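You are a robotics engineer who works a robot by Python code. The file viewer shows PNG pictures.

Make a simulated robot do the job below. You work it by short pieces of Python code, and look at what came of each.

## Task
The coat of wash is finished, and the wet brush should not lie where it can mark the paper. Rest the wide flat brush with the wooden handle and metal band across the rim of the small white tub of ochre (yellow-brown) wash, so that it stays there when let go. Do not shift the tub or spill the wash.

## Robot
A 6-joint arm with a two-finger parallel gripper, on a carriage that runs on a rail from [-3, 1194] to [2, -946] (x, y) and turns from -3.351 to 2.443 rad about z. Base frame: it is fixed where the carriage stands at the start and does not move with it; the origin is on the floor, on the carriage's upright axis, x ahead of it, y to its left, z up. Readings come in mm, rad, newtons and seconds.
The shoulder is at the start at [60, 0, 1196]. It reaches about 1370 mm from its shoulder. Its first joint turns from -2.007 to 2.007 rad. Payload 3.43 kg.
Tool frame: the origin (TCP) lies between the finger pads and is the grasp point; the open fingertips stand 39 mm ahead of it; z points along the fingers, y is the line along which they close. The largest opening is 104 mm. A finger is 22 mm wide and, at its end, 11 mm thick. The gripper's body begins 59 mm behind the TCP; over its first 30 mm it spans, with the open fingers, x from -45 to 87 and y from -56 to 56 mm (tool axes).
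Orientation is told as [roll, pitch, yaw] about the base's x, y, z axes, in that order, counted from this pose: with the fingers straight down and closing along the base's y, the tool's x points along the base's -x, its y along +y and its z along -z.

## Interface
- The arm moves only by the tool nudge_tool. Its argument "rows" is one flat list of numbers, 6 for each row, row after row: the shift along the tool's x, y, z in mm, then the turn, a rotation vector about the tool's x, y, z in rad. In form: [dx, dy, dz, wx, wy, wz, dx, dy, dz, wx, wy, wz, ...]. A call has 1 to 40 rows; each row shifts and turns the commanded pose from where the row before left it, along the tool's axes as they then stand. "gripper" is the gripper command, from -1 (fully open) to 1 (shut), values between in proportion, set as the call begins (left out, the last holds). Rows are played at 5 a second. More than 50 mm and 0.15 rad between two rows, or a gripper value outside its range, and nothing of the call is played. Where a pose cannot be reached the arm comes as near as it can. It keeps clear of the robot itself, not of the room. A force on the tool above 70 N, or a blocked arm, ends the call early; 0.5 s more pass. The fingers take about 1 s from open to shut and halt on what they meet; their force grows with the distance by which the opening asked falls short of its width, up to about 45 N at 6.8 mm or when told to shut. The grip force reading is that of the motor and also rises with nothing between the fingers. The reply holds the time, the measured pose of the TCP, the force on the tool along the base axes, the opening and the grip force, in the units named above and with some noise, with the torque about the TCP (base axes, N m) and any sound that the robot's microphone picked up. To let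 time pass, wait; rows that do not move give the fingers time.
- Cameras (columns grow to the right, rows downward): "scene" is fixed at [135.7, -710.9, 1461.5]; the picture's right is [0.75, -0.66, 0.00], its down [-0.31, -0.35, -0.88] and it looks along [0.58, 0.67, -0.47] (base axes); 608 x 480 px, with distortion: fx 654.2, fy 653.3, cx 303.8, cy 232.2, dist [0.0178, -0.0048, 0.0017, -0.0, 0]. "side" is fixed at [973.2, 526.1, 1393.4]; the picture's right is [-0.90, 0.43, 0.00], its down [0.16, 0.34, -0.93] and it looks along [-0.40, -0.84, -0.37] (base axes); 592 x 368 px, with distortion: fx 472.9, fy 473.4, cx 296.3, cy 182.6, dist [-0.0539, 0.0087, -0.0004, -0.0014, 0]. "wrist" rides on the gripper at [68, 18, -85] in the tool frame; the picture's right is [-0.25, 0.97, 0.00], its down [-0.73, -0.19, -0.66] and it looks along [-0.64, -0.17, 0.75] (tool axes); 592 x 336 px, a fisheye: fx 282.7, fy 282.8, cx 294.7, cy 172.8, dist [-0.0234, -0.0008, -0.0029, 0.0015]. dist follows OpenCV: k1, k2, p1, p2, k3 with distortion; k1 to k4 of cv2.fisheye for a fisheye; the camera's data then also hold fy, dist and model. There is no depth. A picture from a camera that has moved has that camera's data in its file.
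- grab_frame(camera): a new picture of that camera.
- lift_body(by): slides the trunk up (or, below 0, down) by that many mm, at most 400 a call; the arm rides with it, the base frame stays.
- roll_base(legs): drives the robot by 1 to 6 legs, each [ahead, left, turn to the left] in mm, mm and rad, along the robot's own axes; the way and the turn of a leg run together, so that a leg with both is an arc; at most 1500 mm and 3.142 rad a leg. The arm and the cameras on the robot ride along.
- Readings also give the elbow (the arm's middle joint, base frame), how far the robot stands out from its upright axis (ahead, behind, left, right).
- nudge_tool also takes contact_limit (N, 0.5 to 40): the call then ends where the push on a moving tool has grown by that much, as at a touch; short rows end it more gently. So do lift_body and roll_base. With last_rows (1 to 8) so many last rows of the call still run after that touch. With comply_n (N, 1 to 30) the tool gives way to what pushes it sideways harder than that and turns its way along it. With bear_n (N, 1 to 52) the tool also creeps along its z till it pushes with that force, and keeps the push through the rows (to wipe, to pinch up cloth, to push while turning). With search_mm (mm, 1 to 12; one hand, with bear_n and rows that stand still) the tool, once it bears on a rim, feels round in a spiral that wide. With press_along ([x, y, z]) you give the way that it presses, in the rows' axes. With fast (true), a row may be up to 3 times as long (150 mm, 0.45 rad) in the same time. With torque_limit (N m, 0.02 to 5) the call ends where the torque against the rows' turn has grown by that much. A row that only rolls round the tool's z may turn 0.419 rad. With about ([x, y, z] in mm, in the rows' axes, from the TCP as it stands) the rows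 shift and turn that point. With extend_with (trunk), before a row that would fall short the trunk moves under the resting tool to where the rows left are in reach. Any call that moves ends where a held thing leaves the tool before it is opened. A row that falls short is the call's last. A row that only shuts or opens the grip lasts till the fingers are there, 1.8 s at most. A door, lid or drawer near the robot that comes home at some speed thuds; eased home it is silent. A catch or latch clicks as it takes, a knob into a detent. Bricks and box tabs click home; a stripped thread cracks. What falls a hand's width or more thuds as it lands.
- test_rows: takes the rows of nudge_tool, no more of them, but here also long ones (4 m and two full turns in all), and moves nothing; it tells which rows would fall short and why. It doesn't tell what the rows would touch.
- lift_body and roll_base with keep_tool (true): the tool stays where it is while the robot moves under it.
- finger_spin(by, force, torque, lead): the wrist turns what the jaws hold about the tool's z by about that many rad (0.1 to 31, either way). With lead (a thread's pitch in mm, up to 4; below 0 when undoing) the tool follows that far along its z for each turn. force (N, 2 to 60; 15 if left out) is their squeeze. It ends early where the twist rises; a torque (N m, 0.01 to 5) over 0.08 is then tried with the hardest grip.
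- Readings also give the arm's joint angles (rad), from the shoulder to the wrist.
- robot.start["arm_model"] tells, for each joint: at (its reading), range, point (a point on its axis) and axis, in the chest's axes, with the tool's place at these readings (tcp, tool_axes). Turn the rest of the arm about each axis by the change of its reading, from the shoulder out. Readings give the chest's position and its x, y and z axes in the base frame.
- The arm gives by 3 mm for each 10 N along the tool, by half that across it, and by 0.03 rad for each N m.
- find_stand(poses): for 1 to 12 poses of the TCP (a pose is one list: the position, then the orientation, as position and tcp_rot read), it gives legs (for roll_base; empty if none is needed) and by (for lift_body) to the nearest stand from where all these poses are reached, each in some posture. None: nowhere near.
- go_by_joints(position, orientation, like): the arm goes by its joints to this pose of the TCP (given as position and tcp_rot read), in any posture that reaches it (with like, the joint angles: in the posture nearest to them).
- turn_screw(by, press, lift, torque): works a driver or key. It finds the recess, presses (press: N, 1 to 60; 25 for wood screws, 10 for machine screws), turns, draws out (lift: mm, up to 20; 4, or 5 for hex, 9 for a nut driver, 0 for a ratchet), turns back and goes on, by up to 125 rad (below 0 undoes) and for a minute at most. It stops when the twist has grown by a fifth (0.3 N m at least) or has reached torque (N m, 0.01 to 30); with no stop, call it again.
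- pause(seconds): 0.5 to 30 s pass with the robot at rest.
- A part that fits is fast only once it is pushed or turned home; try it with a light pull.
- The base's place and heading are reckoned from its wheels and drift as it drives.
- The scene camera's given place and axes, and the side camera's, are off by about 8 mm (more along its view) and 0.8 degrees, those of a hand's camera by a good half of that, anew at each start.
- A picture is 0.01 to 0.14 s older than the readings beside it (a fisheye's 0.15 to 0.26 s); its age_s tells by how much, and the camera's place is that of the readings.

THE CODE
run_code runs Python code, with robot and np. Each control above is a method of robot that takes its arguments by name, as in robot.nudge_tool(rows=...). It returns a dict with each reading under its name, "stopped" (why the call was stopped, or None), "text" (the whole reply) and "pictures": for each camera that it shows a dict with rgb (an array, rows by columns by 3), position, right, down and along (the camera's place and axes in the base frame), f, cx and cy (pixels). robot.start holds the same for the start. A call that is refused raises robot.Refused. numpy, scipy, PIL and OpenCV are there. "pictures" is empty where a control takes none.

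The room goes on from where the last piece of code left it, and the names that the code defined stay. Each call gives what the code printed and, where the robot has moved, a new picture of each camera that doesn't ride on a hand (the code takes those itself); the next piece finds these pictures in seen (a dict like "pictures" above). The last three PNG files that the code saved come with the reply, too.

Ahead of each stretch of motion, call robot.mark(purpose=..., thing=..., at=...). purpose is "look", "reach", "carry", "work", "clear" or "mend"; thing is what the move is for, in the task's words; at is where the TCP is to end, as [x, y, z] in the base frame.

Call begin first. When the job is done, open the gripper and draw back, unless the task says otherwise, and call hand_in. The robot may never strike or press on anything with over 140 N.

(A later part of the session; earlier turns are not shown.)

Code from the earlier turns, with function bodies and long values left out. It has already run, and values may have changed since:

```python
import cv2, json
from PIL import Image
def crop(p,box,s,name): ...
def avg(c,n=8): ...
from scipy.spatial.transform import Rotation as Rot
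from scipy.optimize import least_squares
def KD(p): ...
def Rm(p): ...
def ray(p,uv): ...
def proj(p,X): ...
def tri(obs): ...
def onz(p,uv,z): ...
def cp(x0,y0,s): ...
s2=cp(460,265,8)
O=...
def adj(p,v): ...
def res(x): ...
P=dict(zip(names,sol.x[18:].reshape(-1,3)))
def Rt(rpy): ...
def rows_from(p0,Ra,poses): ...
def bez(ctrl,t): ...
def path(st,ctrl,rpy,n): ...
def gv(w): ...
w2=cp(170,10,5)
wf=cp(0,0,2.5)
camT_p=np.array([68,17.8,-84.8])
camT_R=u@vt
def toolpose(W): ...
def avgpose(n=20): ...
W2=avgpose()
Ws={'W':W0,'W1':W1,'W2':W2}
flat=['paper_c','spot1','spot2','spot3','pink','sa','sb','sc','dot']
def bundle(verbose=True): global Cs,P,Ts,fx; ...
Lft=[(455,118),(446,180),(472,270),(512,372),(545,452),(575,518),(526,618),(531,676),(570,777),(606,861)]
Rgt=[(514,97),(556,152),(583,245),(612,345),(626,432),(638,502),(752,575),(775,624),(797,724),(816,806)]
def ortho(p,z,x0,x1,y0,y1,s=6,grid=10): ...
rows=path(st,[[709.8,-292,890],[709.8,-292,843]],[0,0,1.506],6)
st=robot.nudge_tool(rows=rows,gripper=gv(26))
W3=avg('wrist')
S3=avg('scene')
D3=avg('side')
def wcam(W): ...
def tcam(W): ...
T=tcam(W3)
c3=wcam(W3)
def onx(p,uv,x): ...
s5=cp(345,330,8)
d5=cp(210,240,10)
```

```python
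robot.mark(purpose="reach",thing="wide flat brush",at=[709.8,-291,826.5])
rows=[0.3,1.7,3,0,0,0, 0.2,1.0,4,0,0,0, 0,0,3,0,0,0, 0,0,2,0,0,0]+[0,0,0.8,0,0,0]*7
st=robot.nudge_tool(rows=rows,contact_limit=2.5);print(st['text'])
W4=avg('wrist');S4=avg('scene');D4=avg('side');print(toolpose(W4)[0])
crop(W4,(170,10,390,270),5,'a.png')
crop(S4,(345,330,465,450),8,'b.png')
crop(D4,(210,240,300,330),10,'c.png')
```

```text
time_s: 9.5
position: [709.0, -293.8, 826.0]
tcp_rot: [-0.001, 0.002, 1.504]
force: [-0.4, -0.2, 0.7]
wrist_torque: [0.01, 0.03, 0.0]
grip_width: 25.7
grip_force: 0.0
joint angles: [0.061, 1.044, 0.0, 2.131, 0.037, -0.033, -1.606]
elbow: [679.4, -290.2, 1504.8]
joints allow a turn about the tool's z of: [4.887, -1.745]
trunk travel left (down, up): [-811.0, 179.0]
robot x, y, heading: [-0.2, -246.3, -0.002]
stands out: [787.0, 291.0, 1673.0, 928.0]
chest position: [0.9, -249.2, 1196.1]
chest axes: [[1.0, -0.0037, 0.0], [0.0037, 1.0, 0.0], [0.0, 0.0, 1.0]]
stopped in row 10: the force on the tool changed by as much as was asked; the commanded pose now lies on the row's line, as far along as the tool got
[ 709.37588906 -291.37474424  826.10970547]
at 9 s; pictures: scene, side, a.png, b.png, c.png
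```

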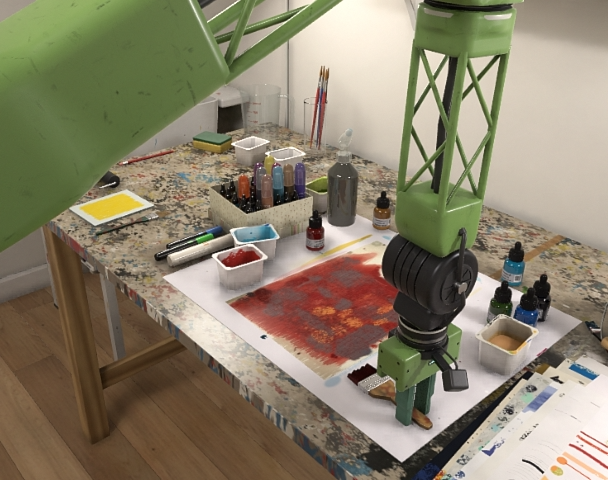

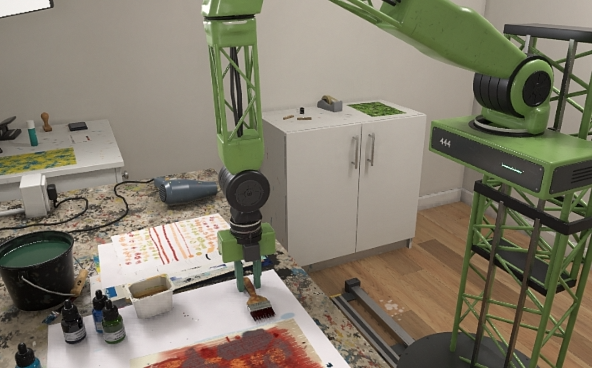

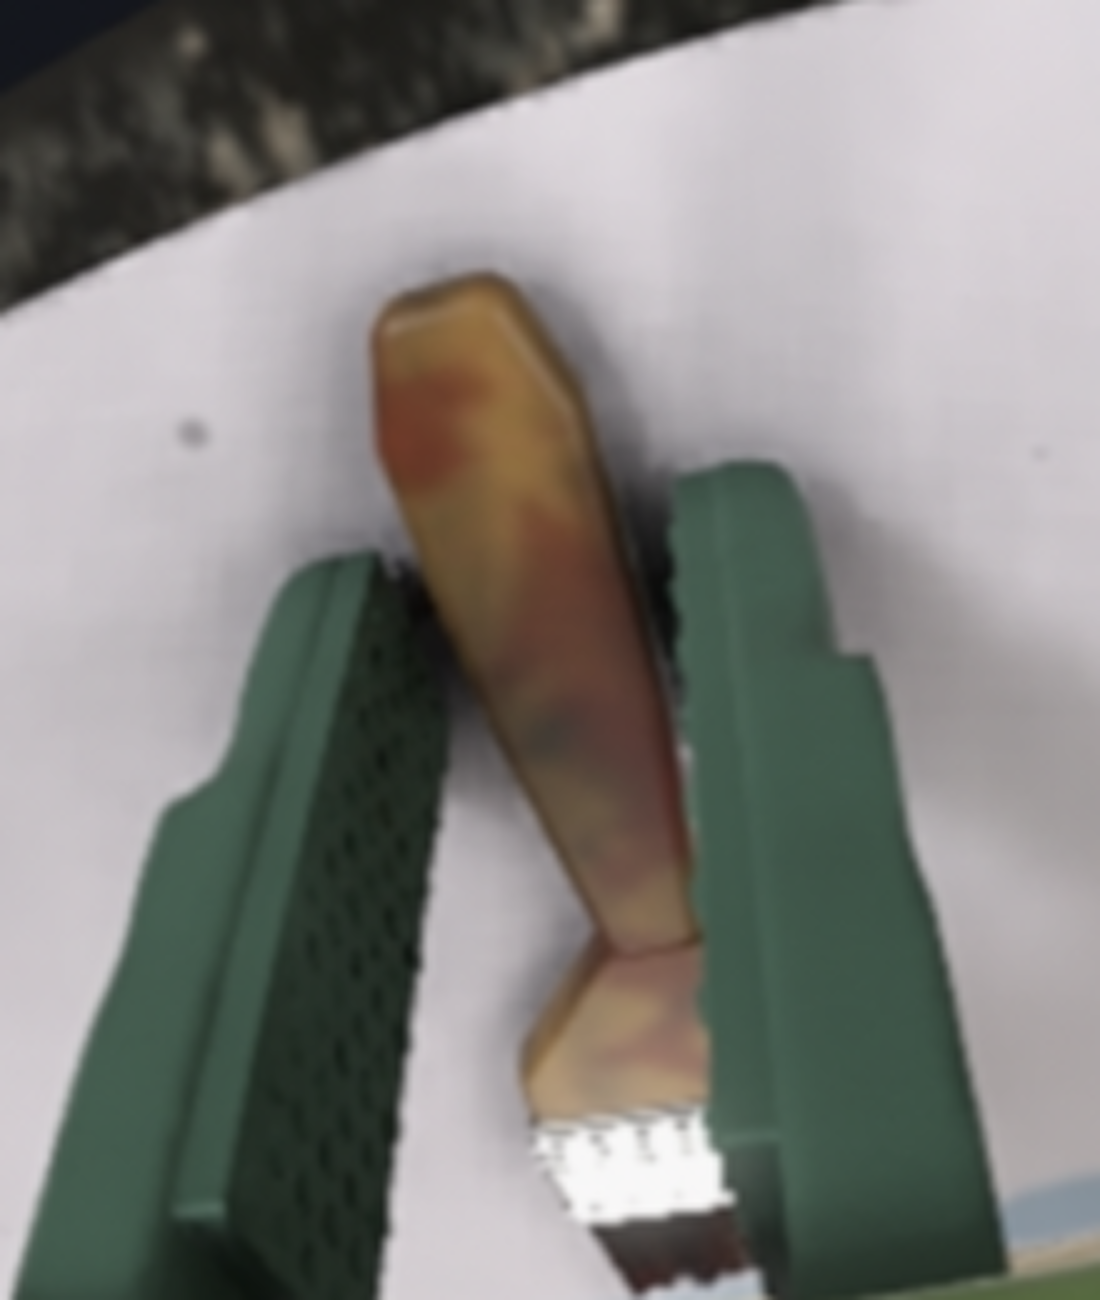

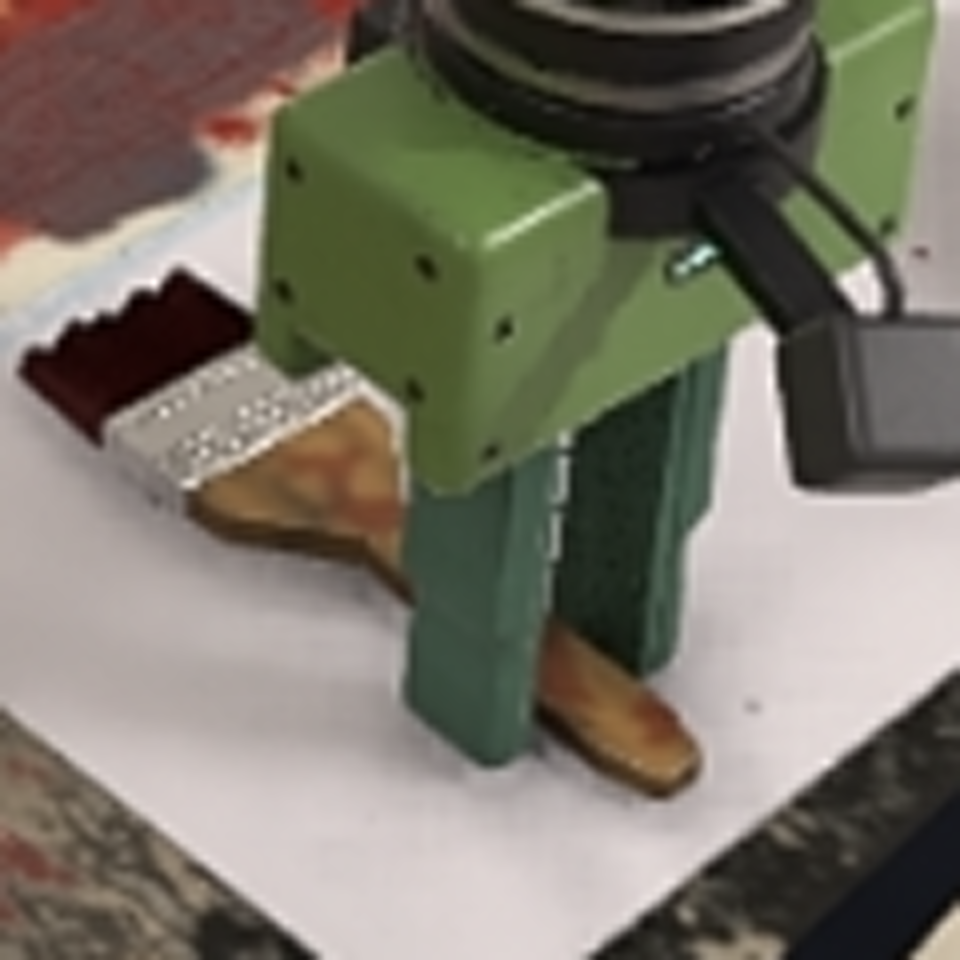

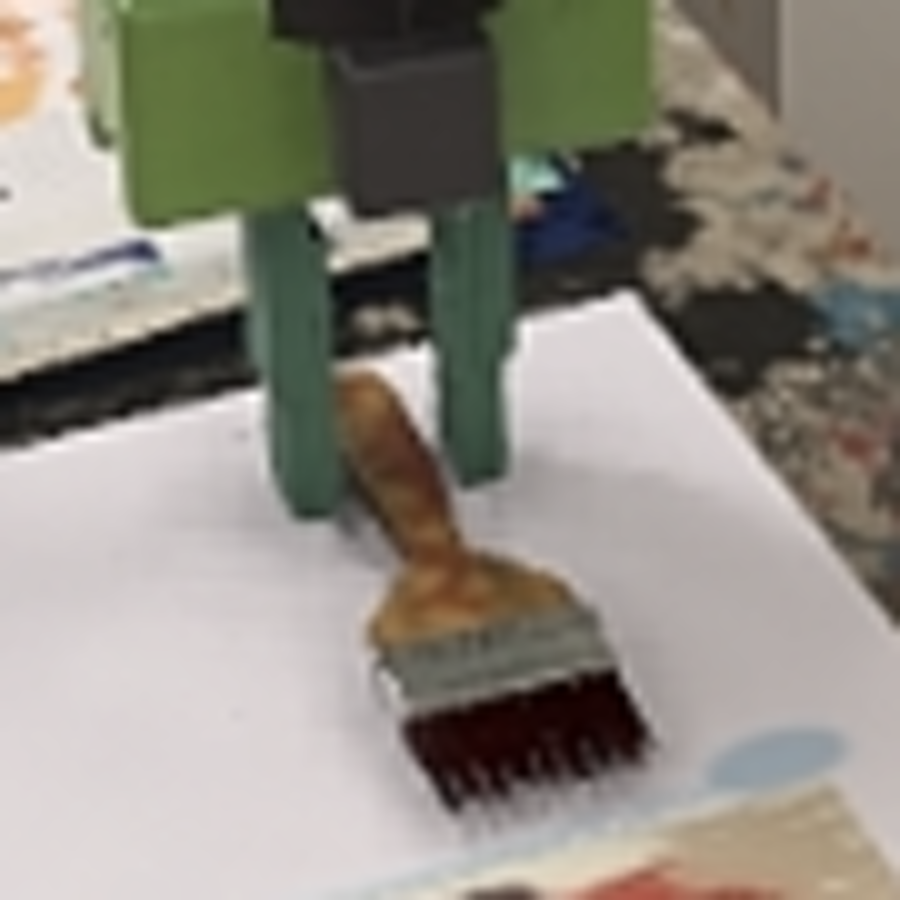

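```python
def blob(W,uv,r=4):
    g=W['rgb'].astype(float).mean(2);x,y=int(round(uv[0])),int(round(uv[1]));q=g[y-r:y+r+1,x-r:x+r+1]
    Y,X=np.mgrid[-r:r+1,-r:r+1]
    f=lambda v:(v[0]+v[1]*X+v[2]*Y-v[3]*np.exp(-((X-v[4])**2+(Y-v[5])**2)/(2*v[6]**2))-q).ravel()
    v=least_squares(f,[q.mean(),0,0,10,0,0,1.2]).x;return np.array([x+v[4],y+v[5]])
obs=[(W2,930.5,(339,190),(825,196)),(W3,840.8,(259,343),(1020,362)),(W4,826.05,(193,434),(1040,453))]
for zt in [798,799,800,801,802]:
    print(zt,[np.linalg.norm(onz(wcam(W),blob(W,w2(*a)),zt)-onz(wcam(W),blob(W,w2(*b)),zt)).round(2) for W,z,a,b in obs])
print('tip',tri([(Cs['S'],s5(530,752)),(wcam(W4),w2(674,477))]))
for z in [19,20,21]:
  print([((onz(T,w2(*a),z)+onz(T,w2(*b),z))/2).round(1) for a,b in [((385,303),(500,272)),((378,450),(580,398)),((440,620),(632,570)),((518,770),(675,735))]])
print(tri([(Cs['S'],s5(530,752)),(Cs['D'],d5(447,442))]))
im=cv2.resize(S4['rgb'][330:450,345:465],None,fx=8,fy=8,interpolation=cv2.INTER_CUBIC)
im2=cv2.resize(D4['rgb'][240:330,210:300],None,fx=10,fy=10,interpolation=cv2.INTER_CUBIC)
p,R=toolpose(W4)
for sx in (-10.3,10.3):
  for y in (-24,-13.3,13.3,24):
    X=p+R@[sx,y,25.1]
    u=(proj(Cs['S'],X)[0]-[345,330]+.5)*8;cv2.circle(im,tuple(int(a) for a in u),3,(255,0,0),-1)
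    u=(proj(Cs['D'],X)[0]-[210,240]+.5)*10;cv2.circle(im2,tuple(int(a) for a in u),3,(255,0,0),-1)
Image.fromarray(im).save('a.png');Image.fromarray(im2).save('b.png')
```

```text
798 [np.float64(75.15), np.float64(73.37), np.float64(75.17)]
799 [np.float64(74.8), np.float64(72.78), np.float64(74.49)]
800 [np.float64(74.45), np.float64(72.2), np.float64(73.81)]
801 [np.float64(74.1), np.float64(71.61), np.float64(73.13)]
802 [np.float64(73.75), np.float64(71.02), np.float64(72.45)]
tip (array([ 695.33354905, -301.4266611 ,  801.21271409]), [array([-0.3, -0.3]), array([-0.4, -1. ])])
[array([34.,  1., 19.]), array([22.1,  0.1, 19. ]), array([ 5.4, -0.1, 19. ]), array([-12.6,   0.4,  19. ])]
[array([33.7,  0.8, 20. ]), array([21.7, -0.1, 20. ]), array([ 4.8, -0.3, 20. ]), array([-13.4,   0.2,  20. ])]
[array([33.4,  0.6, 21. ]), array([21.3, -0.3, 21. ]), array([ 4.2, -0.5, 21. ]), array([-14.1,  -0. ,  21. ])]
(array([ 694.08608871, -301.17213085,  800.61976103]), [array([-1. ,  0.4]), array([-0.6, -0.3])])
at 9 s; pictures: a.png, b.png
```

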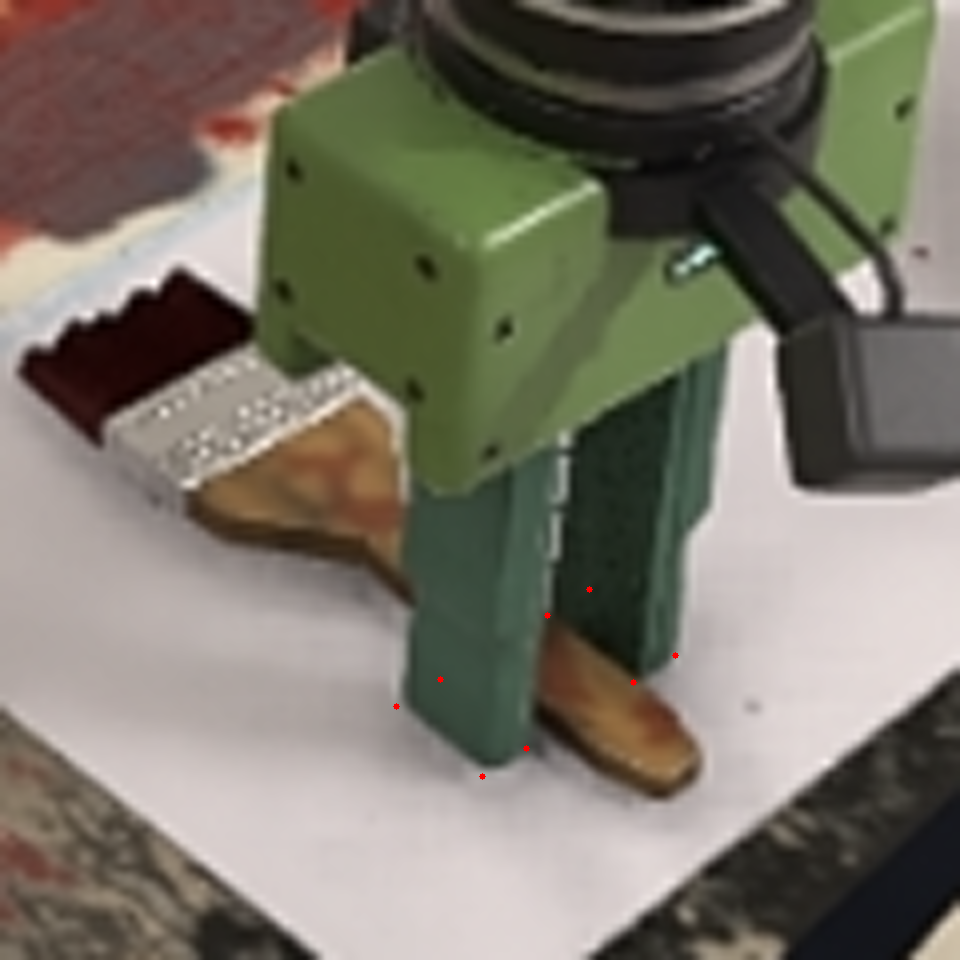

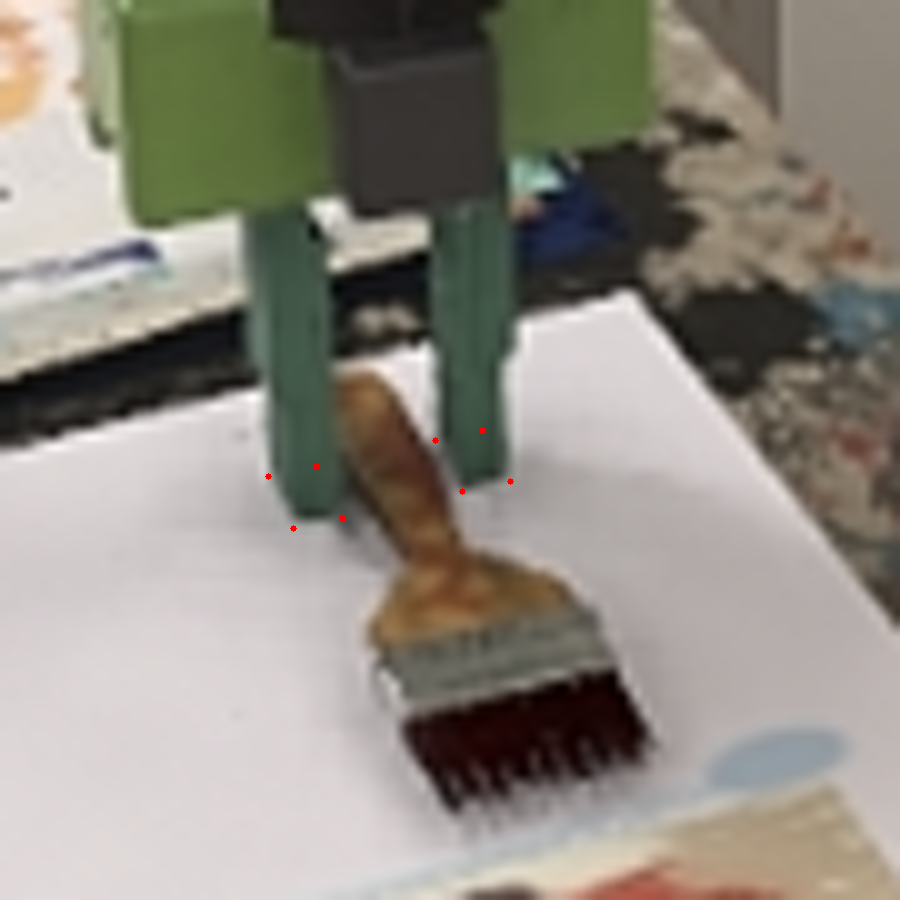

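```python
robot.mark(purpose="reach",thing="wide flat brush",at=[709.5,-292,825])
st=robot.nudge_tool(rows=[0,0,0.7,0,0,0, 0,0,0.5,0,0,0, 0,0,0,0,0,0, 0,0,0,0,0,0],gripper=gv(10));print(st['text'])
W5=avg('wrist');S5=avg('scene');D5=avg('side');print(toolpose(W5)[0])
crop(W5,(170,10,390,290),4,'a.png')
crop(S5,(345,330,465,450),8,'b.png')
Image.fromarray(np.hstack([ortho(Cs[c],852.5,850,965,-355,-255,s=5) for c in ['S','W2']])).save('c.png')
```

```text
time_s: 10.8
position: [710.4, -290.5, 826.1]
tcp_rot: [-0.001, 0.002, 1.504]
force: [0.6, 0.1, 1.8]
mean force: [0.55, 0.67, 2.06]
wrist_torque: [0.02, 0.0, 0.01]
grip_width: 18.2
grip_force: 32.8
joint angles: [0.059, 1.044, 0.0, 2.131, 0.028, -0.033, -1.595]
elbow: [679.6, -286.3, 1501.7]
joints allow a turn about the tool's z of: [4.887, -1.745]
trunk travel left (down, up): [-811.0, 179.0]
robot x, y, heading: [-0.2, -246.3, -0.002]
stands out: [786.0, 291.0, 1673.0, 928.0]
chest position: [0.9, -249.2, 1196.1]
chest axes: [[1.0, -0.0037, 0.0001], [0.0037, 1.0, 0.0], [-0.0001, 0.0, 1.0]]
[ 710.04096308 -289.74803181  825.52599397]
at 11 s; pictures: scene, side, a.png, b.png, c.png
```

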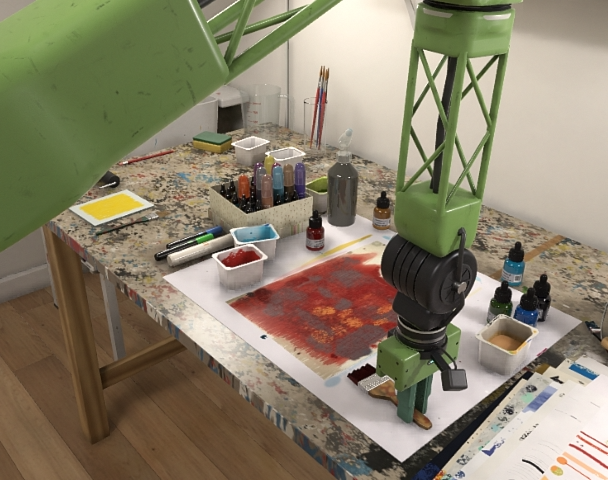

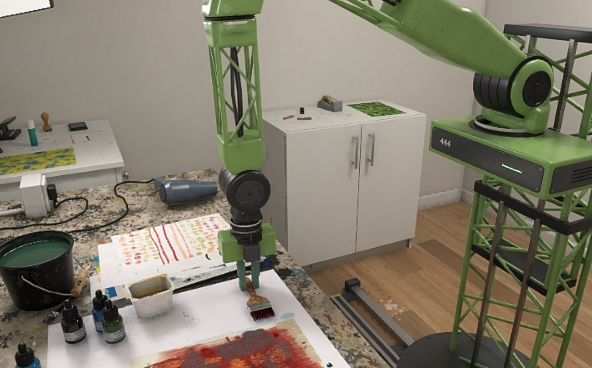

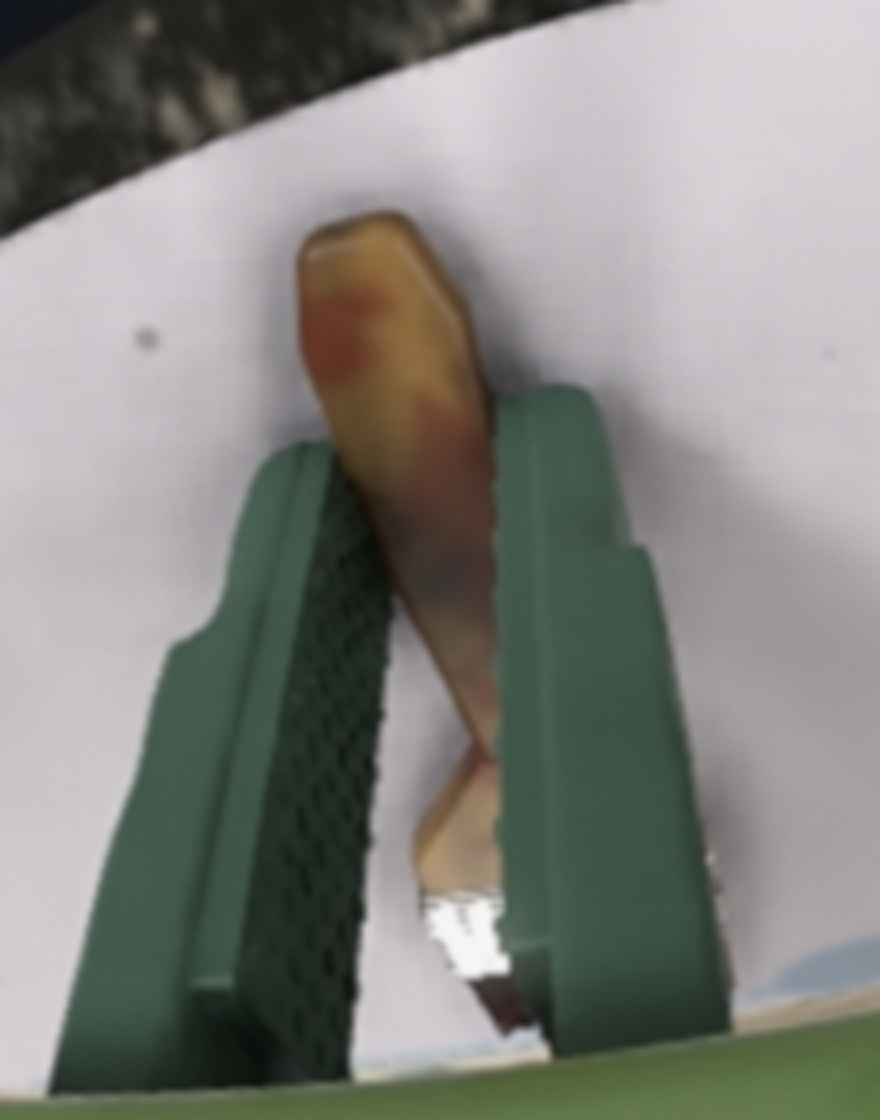

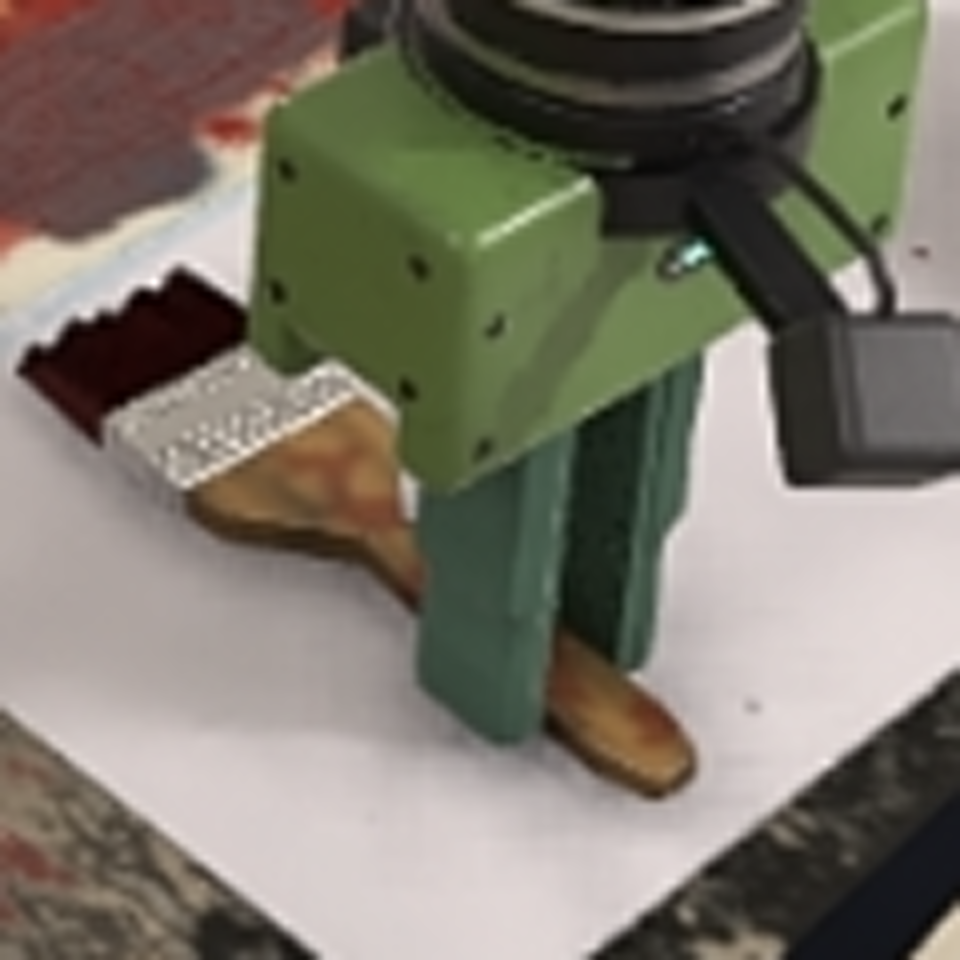

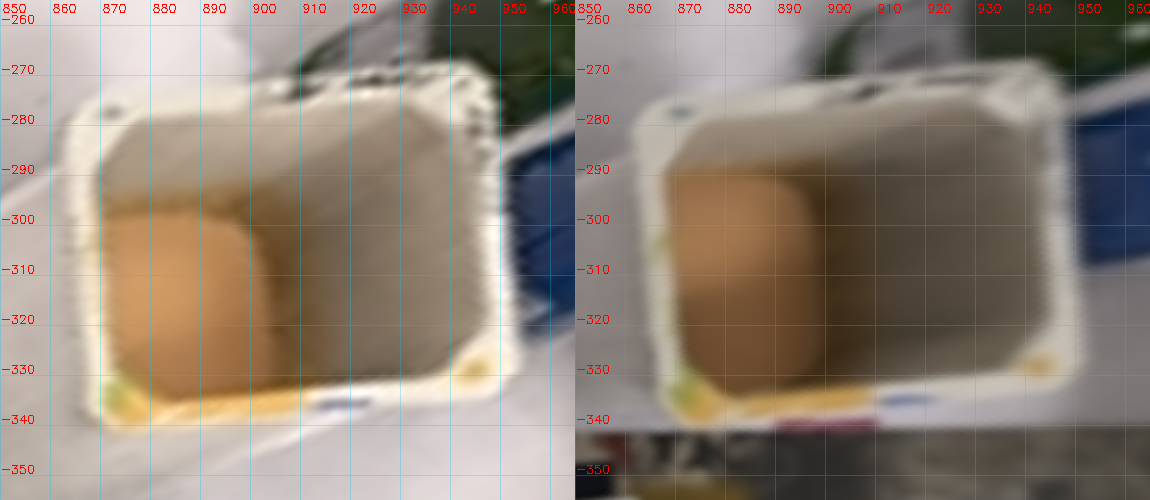

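```python
robot.mark(purpose="carry",thing="wide flat brush",at=[912.8,-359.1,877.5])
cur={'position':[710,-290.4,825.6],'tcp_rot':[0,0,1.504]}
mid=[765,-309,915]
rows=path(cur,[[710,-290.4,900],mid],[0,0,1.55],7)
st=robot.nudge_tool(rows=rows);print(st['text'])
W6=avg('wrist');S6=avg('scene');D6=avg('side');print(toolpose(W6)[0])
crop(np.hstack([W5['rgb'][10:290,200:380],W6['rgb'][10:290,200:380]]),(0,0,360,280),4,'a.png')
crop(S6,(385,270,505,390),8,'b.png')
crop(D6,(185,205,275,295),10,'c.png')
```

```text
time_s: 12.7
position: [762.2, -309.9, 914.5]
tcp_rot: [0.0, 0.001, 1.552]
force: [0.0, -0.6, -0.6]
wrist_torque: [-0.02, -0.02, -0.01]
grip_width: 18.2
grip_force: 32.4
joint angles: [0.082, 0.925, 0.0, 2.042, -0.002, 0.175, -1.634]
elbow: [635.5, -295.8, 1575.2]
joints allow a turn about the tool's z of: [4.712, -1.396]
trunk travel left (down, up): [-811.0, 179.0]
robot x, y, heading: [-0.2, -246.3, -0.002]
stands out: [819.0, 291.0, 1673.0, 928.0]
chest position: [0.9, -249.3, 1196.1]
chest axes: [[1.0, -0.0037, 0.0], [0.0037, 1.0, 0.0001], [0.0, -0.0001, 1.0]]
[ 761.75366153 -310.0095487   914.36752896]
at 13 s; pictures: scene, side, a.png, b.png, c.png
```

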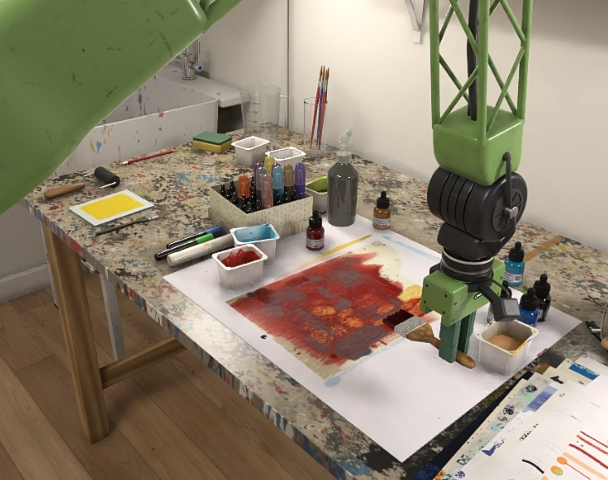

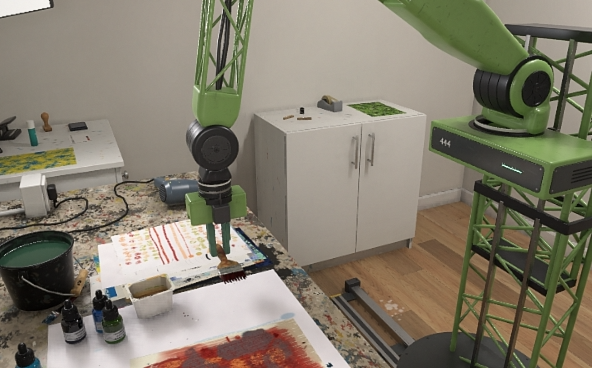

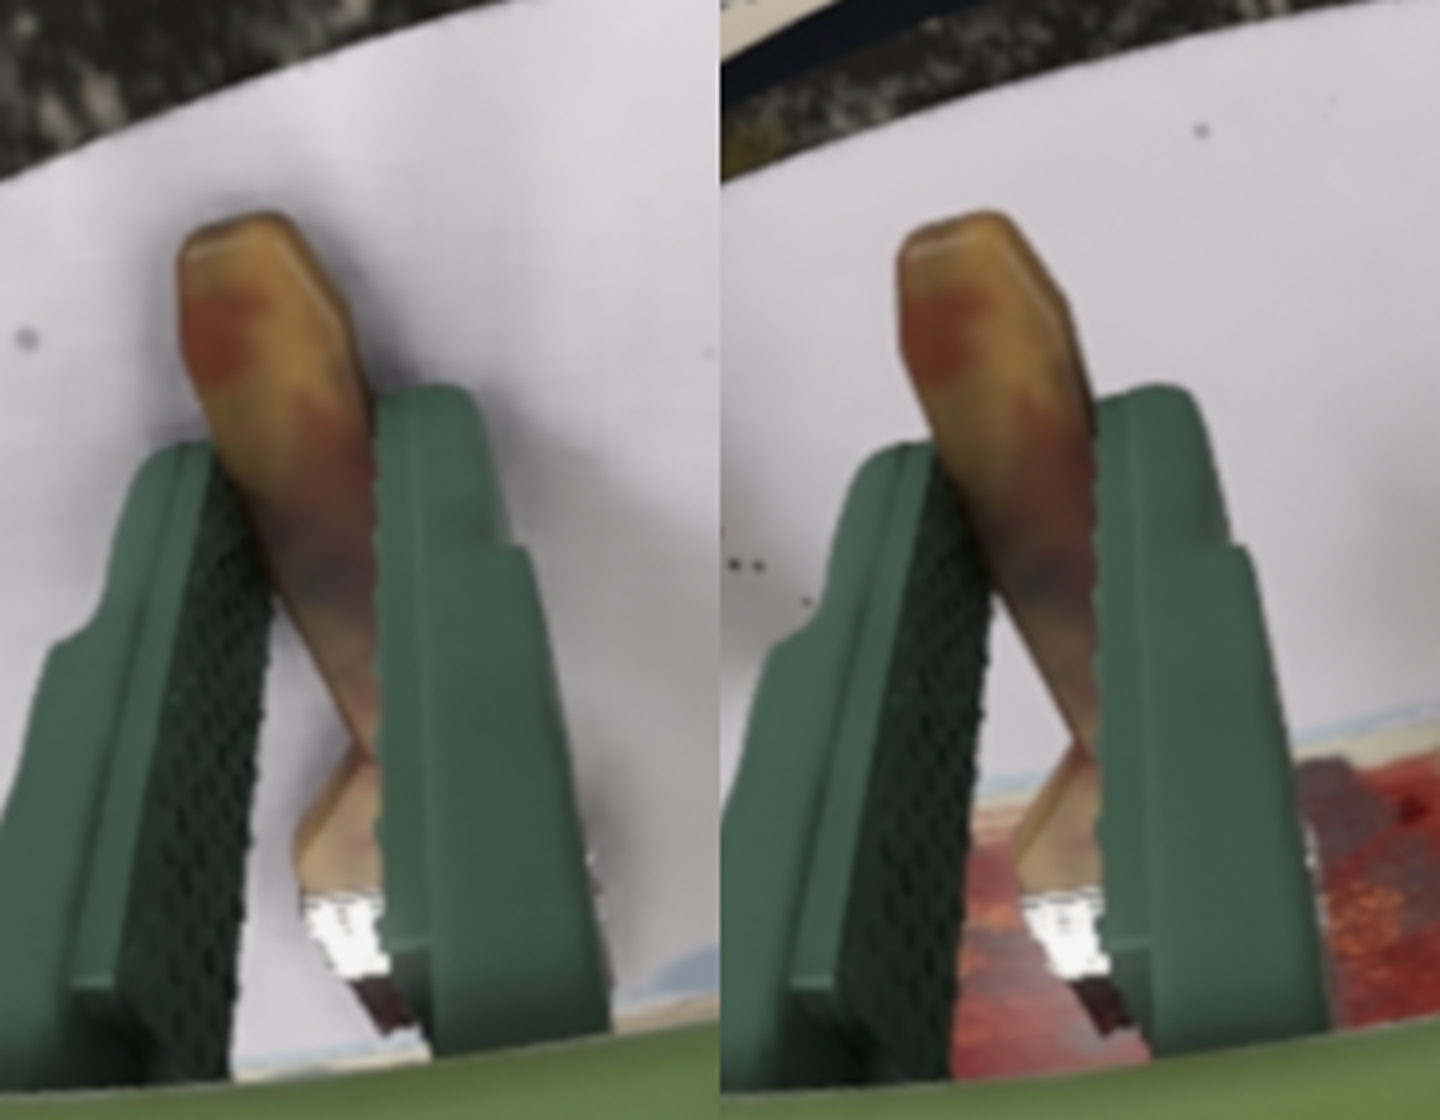

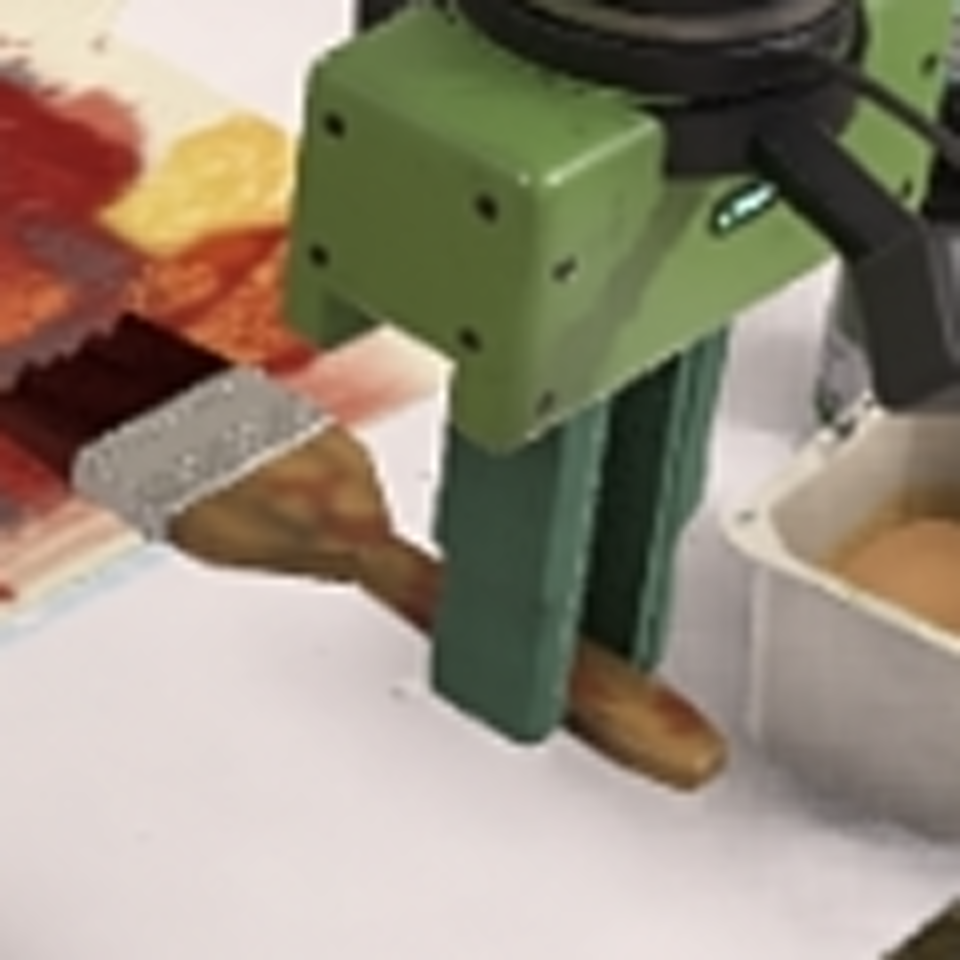

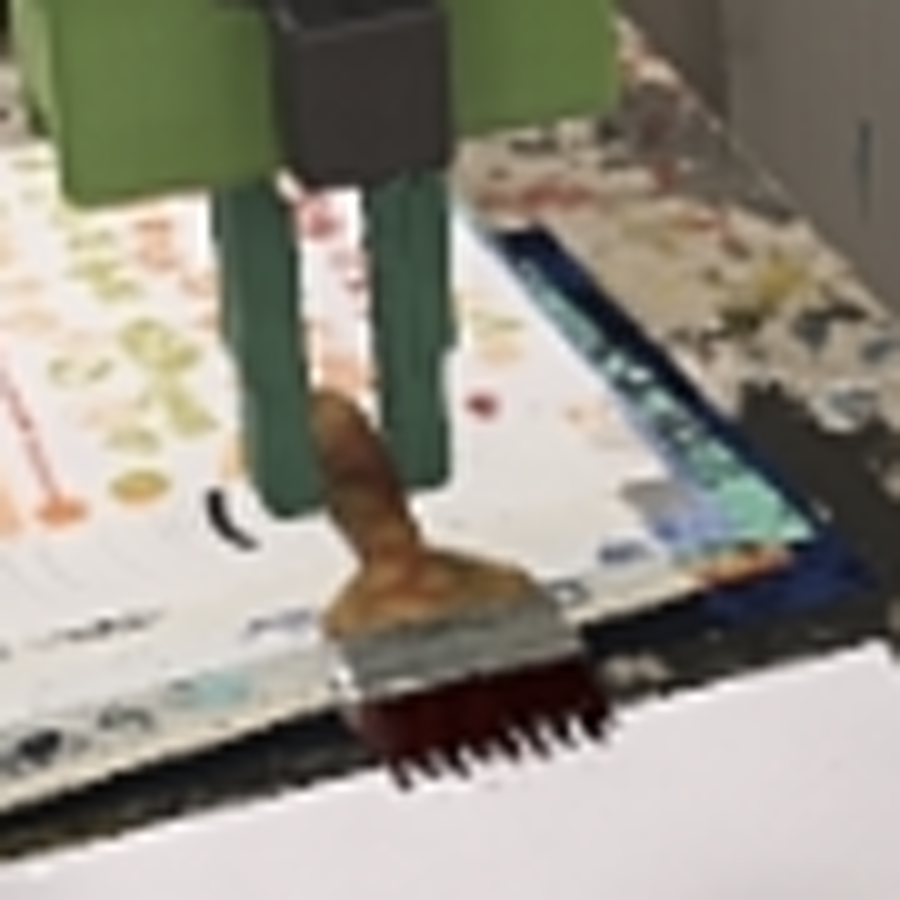

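```python
robot.mark(purpose="carry",thing="wide flat brush",at=[912.8,-359.1,877.5])
cur={'position':[762.5,-309.8,914.5],'tcp_rot':[0,0,1.551]}
rows=path(cur,[[870,-345,925],[912.8,-359.1,920],[912.8,-359.1,890]],[0,0,1.658],9)
st=robot.nudge_tool(rows=rows);print(st['text'])
W7=avg('wrist');S7=avg('scene');D7=avg('side');print(toolpose(W7)[0])
crop(W7,(160,10,440,290),4,'a.png')
crop(S7,(455,280,575,400),8,'b.png')
crop(D7,(105,235,195,325),10,'c.png')
```

```text
time_s: 15.0
position: [914.8, -356.8, 892.0]
tcp_rot: [0.001, -0.002, 1.656]
force: [-0.1, 0.8, 0.8]
wrist_torque: [-0.01, 0.01, 0.03]
grip_width: 18.2
grip_force: 32.4
joint angles: [0.122, 1.047, 0.0, 1.646, 0.003, 0.45, -1.785]
elbow: [671.7, -328.0, 1499.6]
joints allow a turn about the tool's z of: [4.712, -1.222]
trunk travel left (down, up): [-811.0, 179.0]
robot x, y, heading: [-0.2, -246.3, -0.002]
stands out: [979.0, 292.0, 1673.0, 928.0]
chest position: [0.8, -249.2, 1196.1]
chest axes: [[1.0, -0.0038, 0.0002], [0.0038, 1.0, 0.0001], [-0.0002, -0.0001, 1.0]]
[ 916.0624767  -356.7310082   891.70267737]
at 15 s; pictures: scene, side, a.png, b.png, c.png
```

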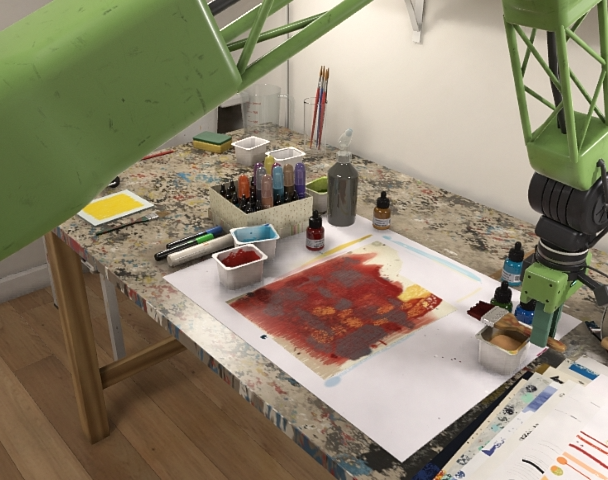

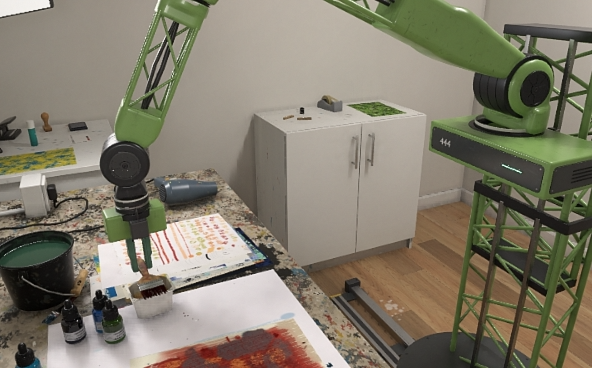

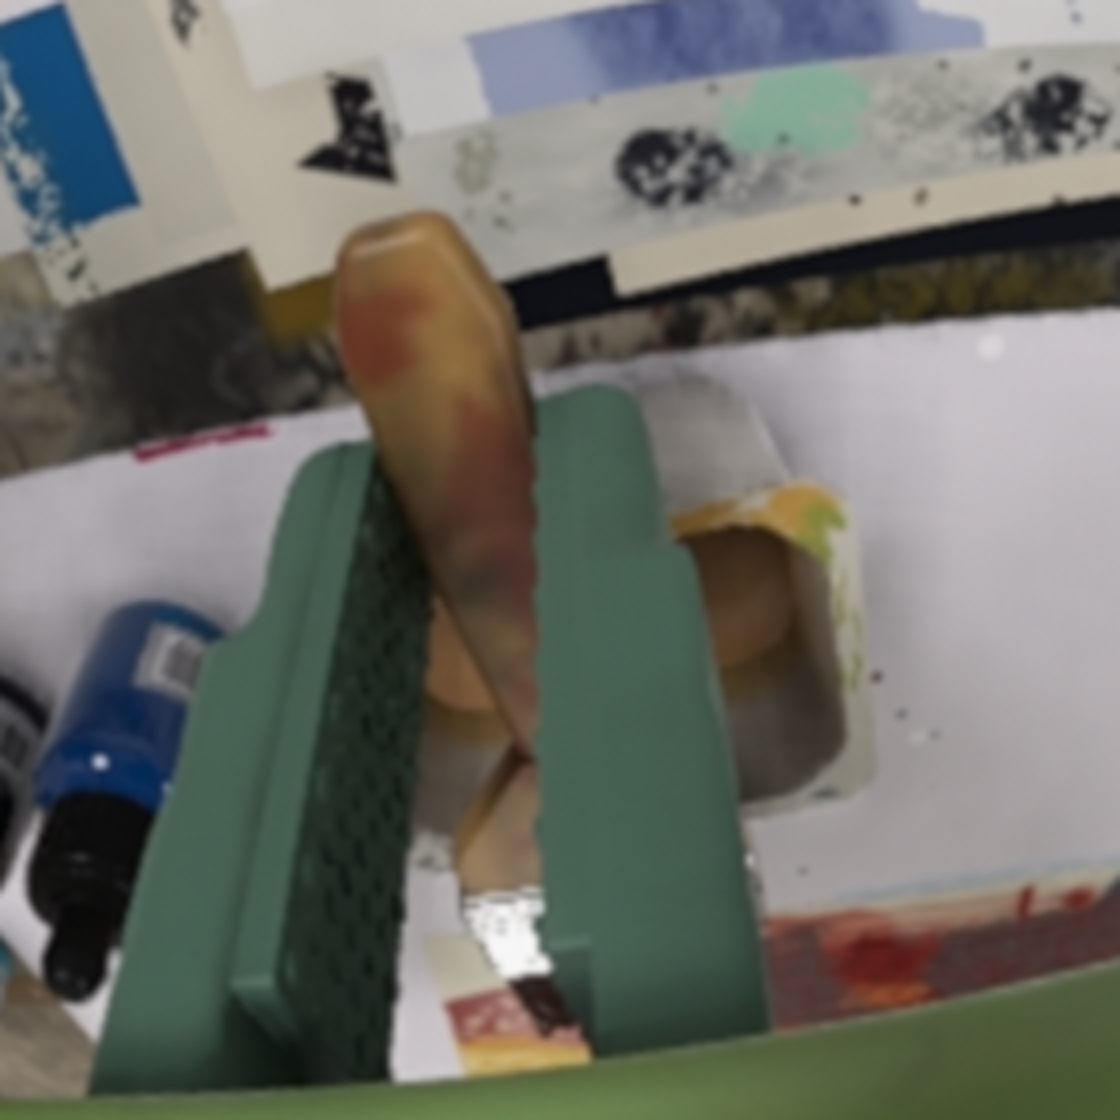

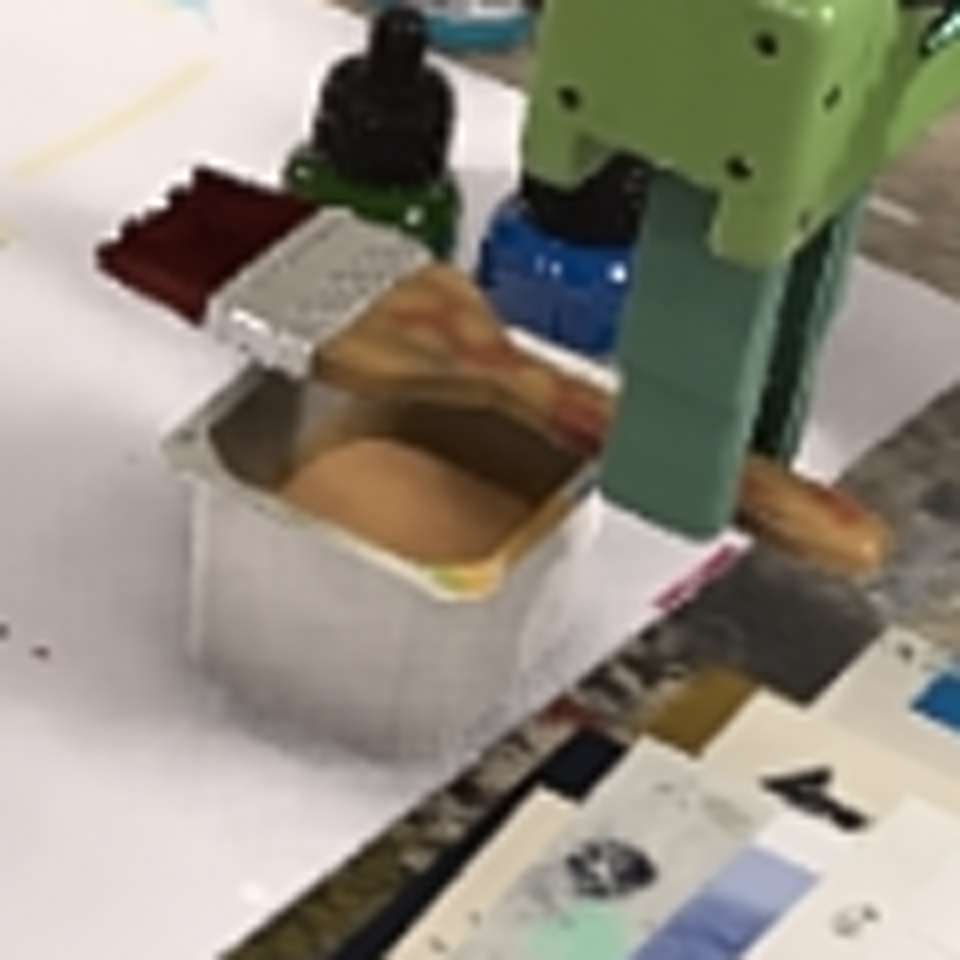

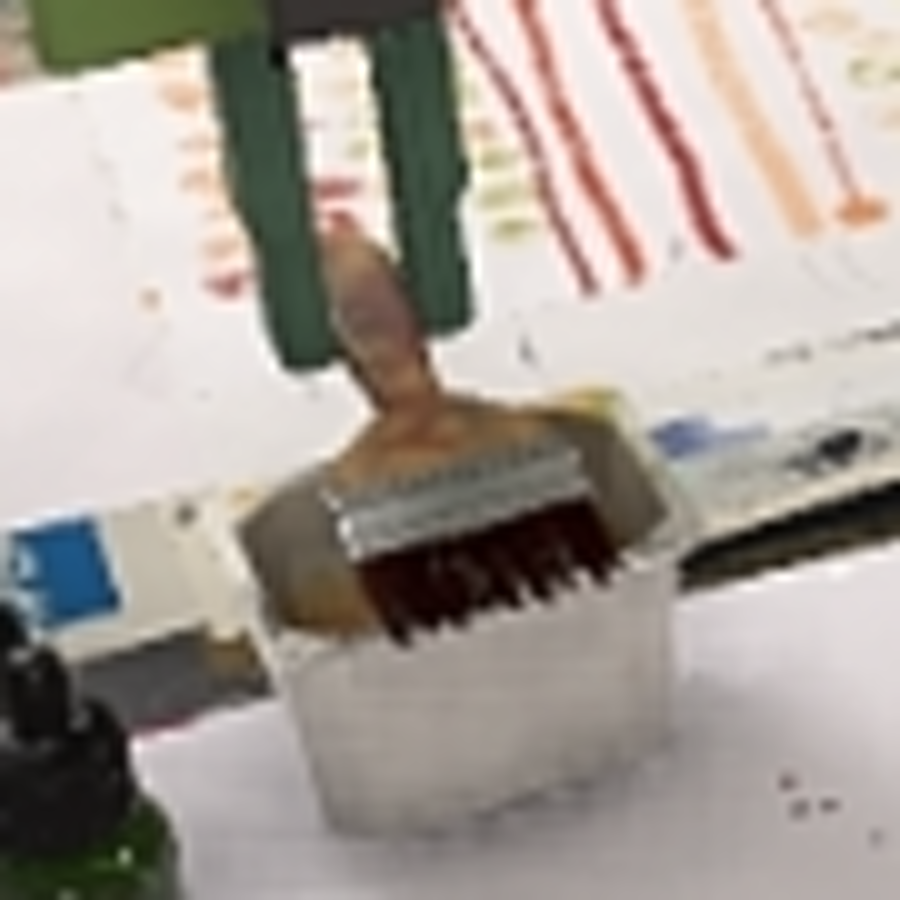

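```python
s7=cp(455,280,8);d7=cp(105,235,10);w7=cp(160,10,4);c7=wcam(W7)
tc=np.array([908,-304.3,852.5]);Rz=Rot.from_euler('z',.087).as_matrix()
tf=lambda X:(Rz.T@(X-tc)).round(1)
for k,a,b,c in [('fb_near',(212,298),(592,490),None),('fb_far',(330,205),(355,557),(497,978)),('fh_near',(310,345),(568,437),None),('fh_far',(438,258),(328,492),(462,895)),('br_near',(98,252),(622,562),None),('br_far',(200,168),(400,642),(545,1033)),('neck',(505,362),(408,400),None)]:
    X,e=tri([(Cs['S'],s7(*a)),(Cs['D'],d7(*b))]);print(k,tf(X),e)
    if c: X,e=tri([(Cs['S'],s7(*a)),(Cs['D'],d7(*b)),(c7,w7(*c))]);print('   ',tf(X),e)
X,e=tri([(Cs['S'],s7(187,436)),(c7,w7(822,794)),(Cs['W2'],wf(288,434))]);print('rim spot',tf(X),e)
X,e=tri([(Cs['S'],s7(445,578)),(c7,w7(818,533)),(Cs['D'],d7(600,402))]);print('rim green',tf(X),e)
for uv in [(700,508),(780,487),(700,533),(770,800),(770,816),(430,835),(430,871),(862,600),(838,600),(876,740)]:
    print(uv,tf(onz(c7,w7(*uv),852.5)))
print('tcp',tf(toolpose(W7)[0]))
for k,uv in [('sa',(877,677)),('sb',(901,714)),('sc',(934,736))]: print(k,onz(c7,w7(*uv),800.6).round(1),P[k].round(1))
```

```text
fb_near [-19.5  36.1  21.6] [array([-0.2,  0.1]), array([-0.2, -0.1])]
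fb_far [25.2 35.9 21.4] [array([-0.1,  0.1]), array([-0.1, -0.1])]
    [26.1 35.8 21. ] [array([0.2, 0. ]), array([-0.6,  0.2]), array([1.9, 0.2])]
fh_near [-20.2  15.3  21.6] [array([-0.4,  0.3]), array([-0.3, -0.2])]
fh_far [24.5 12.1 21.3] [array([ 0.1, -0.1]), array([0.1, 0.1])]
    [25.1 11.8 21. ] [array([0.4, 0. ]), array([-0.2,  0.2]), array([1.4, 0.4])]
br_near [-18.6  60.6  19.9] [array([ 0.1, -0. ]), array([0.1, 0. ])]
br_far [23.4 62.8 18.2] [array([ 0.1, -0. ]), array([0., 0.])]
    [24.5 62.6 17.7] [array([0.5, 0. ]), array([-0.5,  0.4]), array([2. , 0.4])]
neck [  3.2 -13.2  20.9] [array([ 0.1, -0.1]), array([0.1, 0.1])]
rim spot [-31.   31.   -2.7] [array([-0.3,  0.5]), array([-0., -0.]), array([-0.7,  0.6])]
rim green [-35.9 -25.9  -0.1] [array([ 0.4, -0.4]), array([ 2. , -0.3]), array([-0.2,  0.4])]
(700, 508) [-19.7 -33.9   0. ]
(780, 487) [-30.5 -34.7   0. ]
(700, 533) [-19.  -29.9   0. ]
(770, 800) [-22.   26.7   0. ]
(770, 816) [-21.5  30.9   0. ]
(430, 835) [35.3 20.6  0. ]
(430, 871) [38.6 30.2  0. ]
(862, 600) [-39.9 -12.8   0. ]
(838, 600) [-36.4 -13.7   0. ]
(876, 740) [-40.5  17.    0. ]
tcp [  3.5 -52.9  39.2]
sa [ 852.9 -253.7  800.6] [ 855.7 -263.7  800.6]
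sb [ 846.7 -241.1  800.6] [ 855.2 -254.4  800.6]
sc [ 838.1 -232.2  800.6] [ 849.9 -252.2  800.7]
at 15 s; pictures: none, as the robot has not moved
```

```python
Ws['W7']=W7;Ws['W6']=W6
O['sc']['W7']=blob(W7,w7(877,677),3);O['spot2']['W7']=blob(W7,w7(901,714),3)
O['white']={'W7':w7(991,346),'W2':wf(346,205),'S':s7(255,890)};flat.append('white')
O['rimspot']={'W7':w7(822,794),'W2':wf(288,434),'S':s2(147,556)}
O['pinkm']={'W7':w7(203,442),'S':s2(657,697)};flat.append('pinkm')
c6=wcam(W6)
for k in ['sa','sb','sc','spot1','spot2']:
    u=proj(c6,P[k])[0];print(k,u.round(1))
crop(W6,(40,20,280,260),5,'a.png')
crop(W2,(20,60,200,240),6,'b.png')
```

```text
sa [199.  144.1]
sb [204. 152.]
sc [210.1 152.6]
spot1 [320.2  43.7]
spot2 [221.7 161.5]
at 15 s; pictures: a.png, b.png
```

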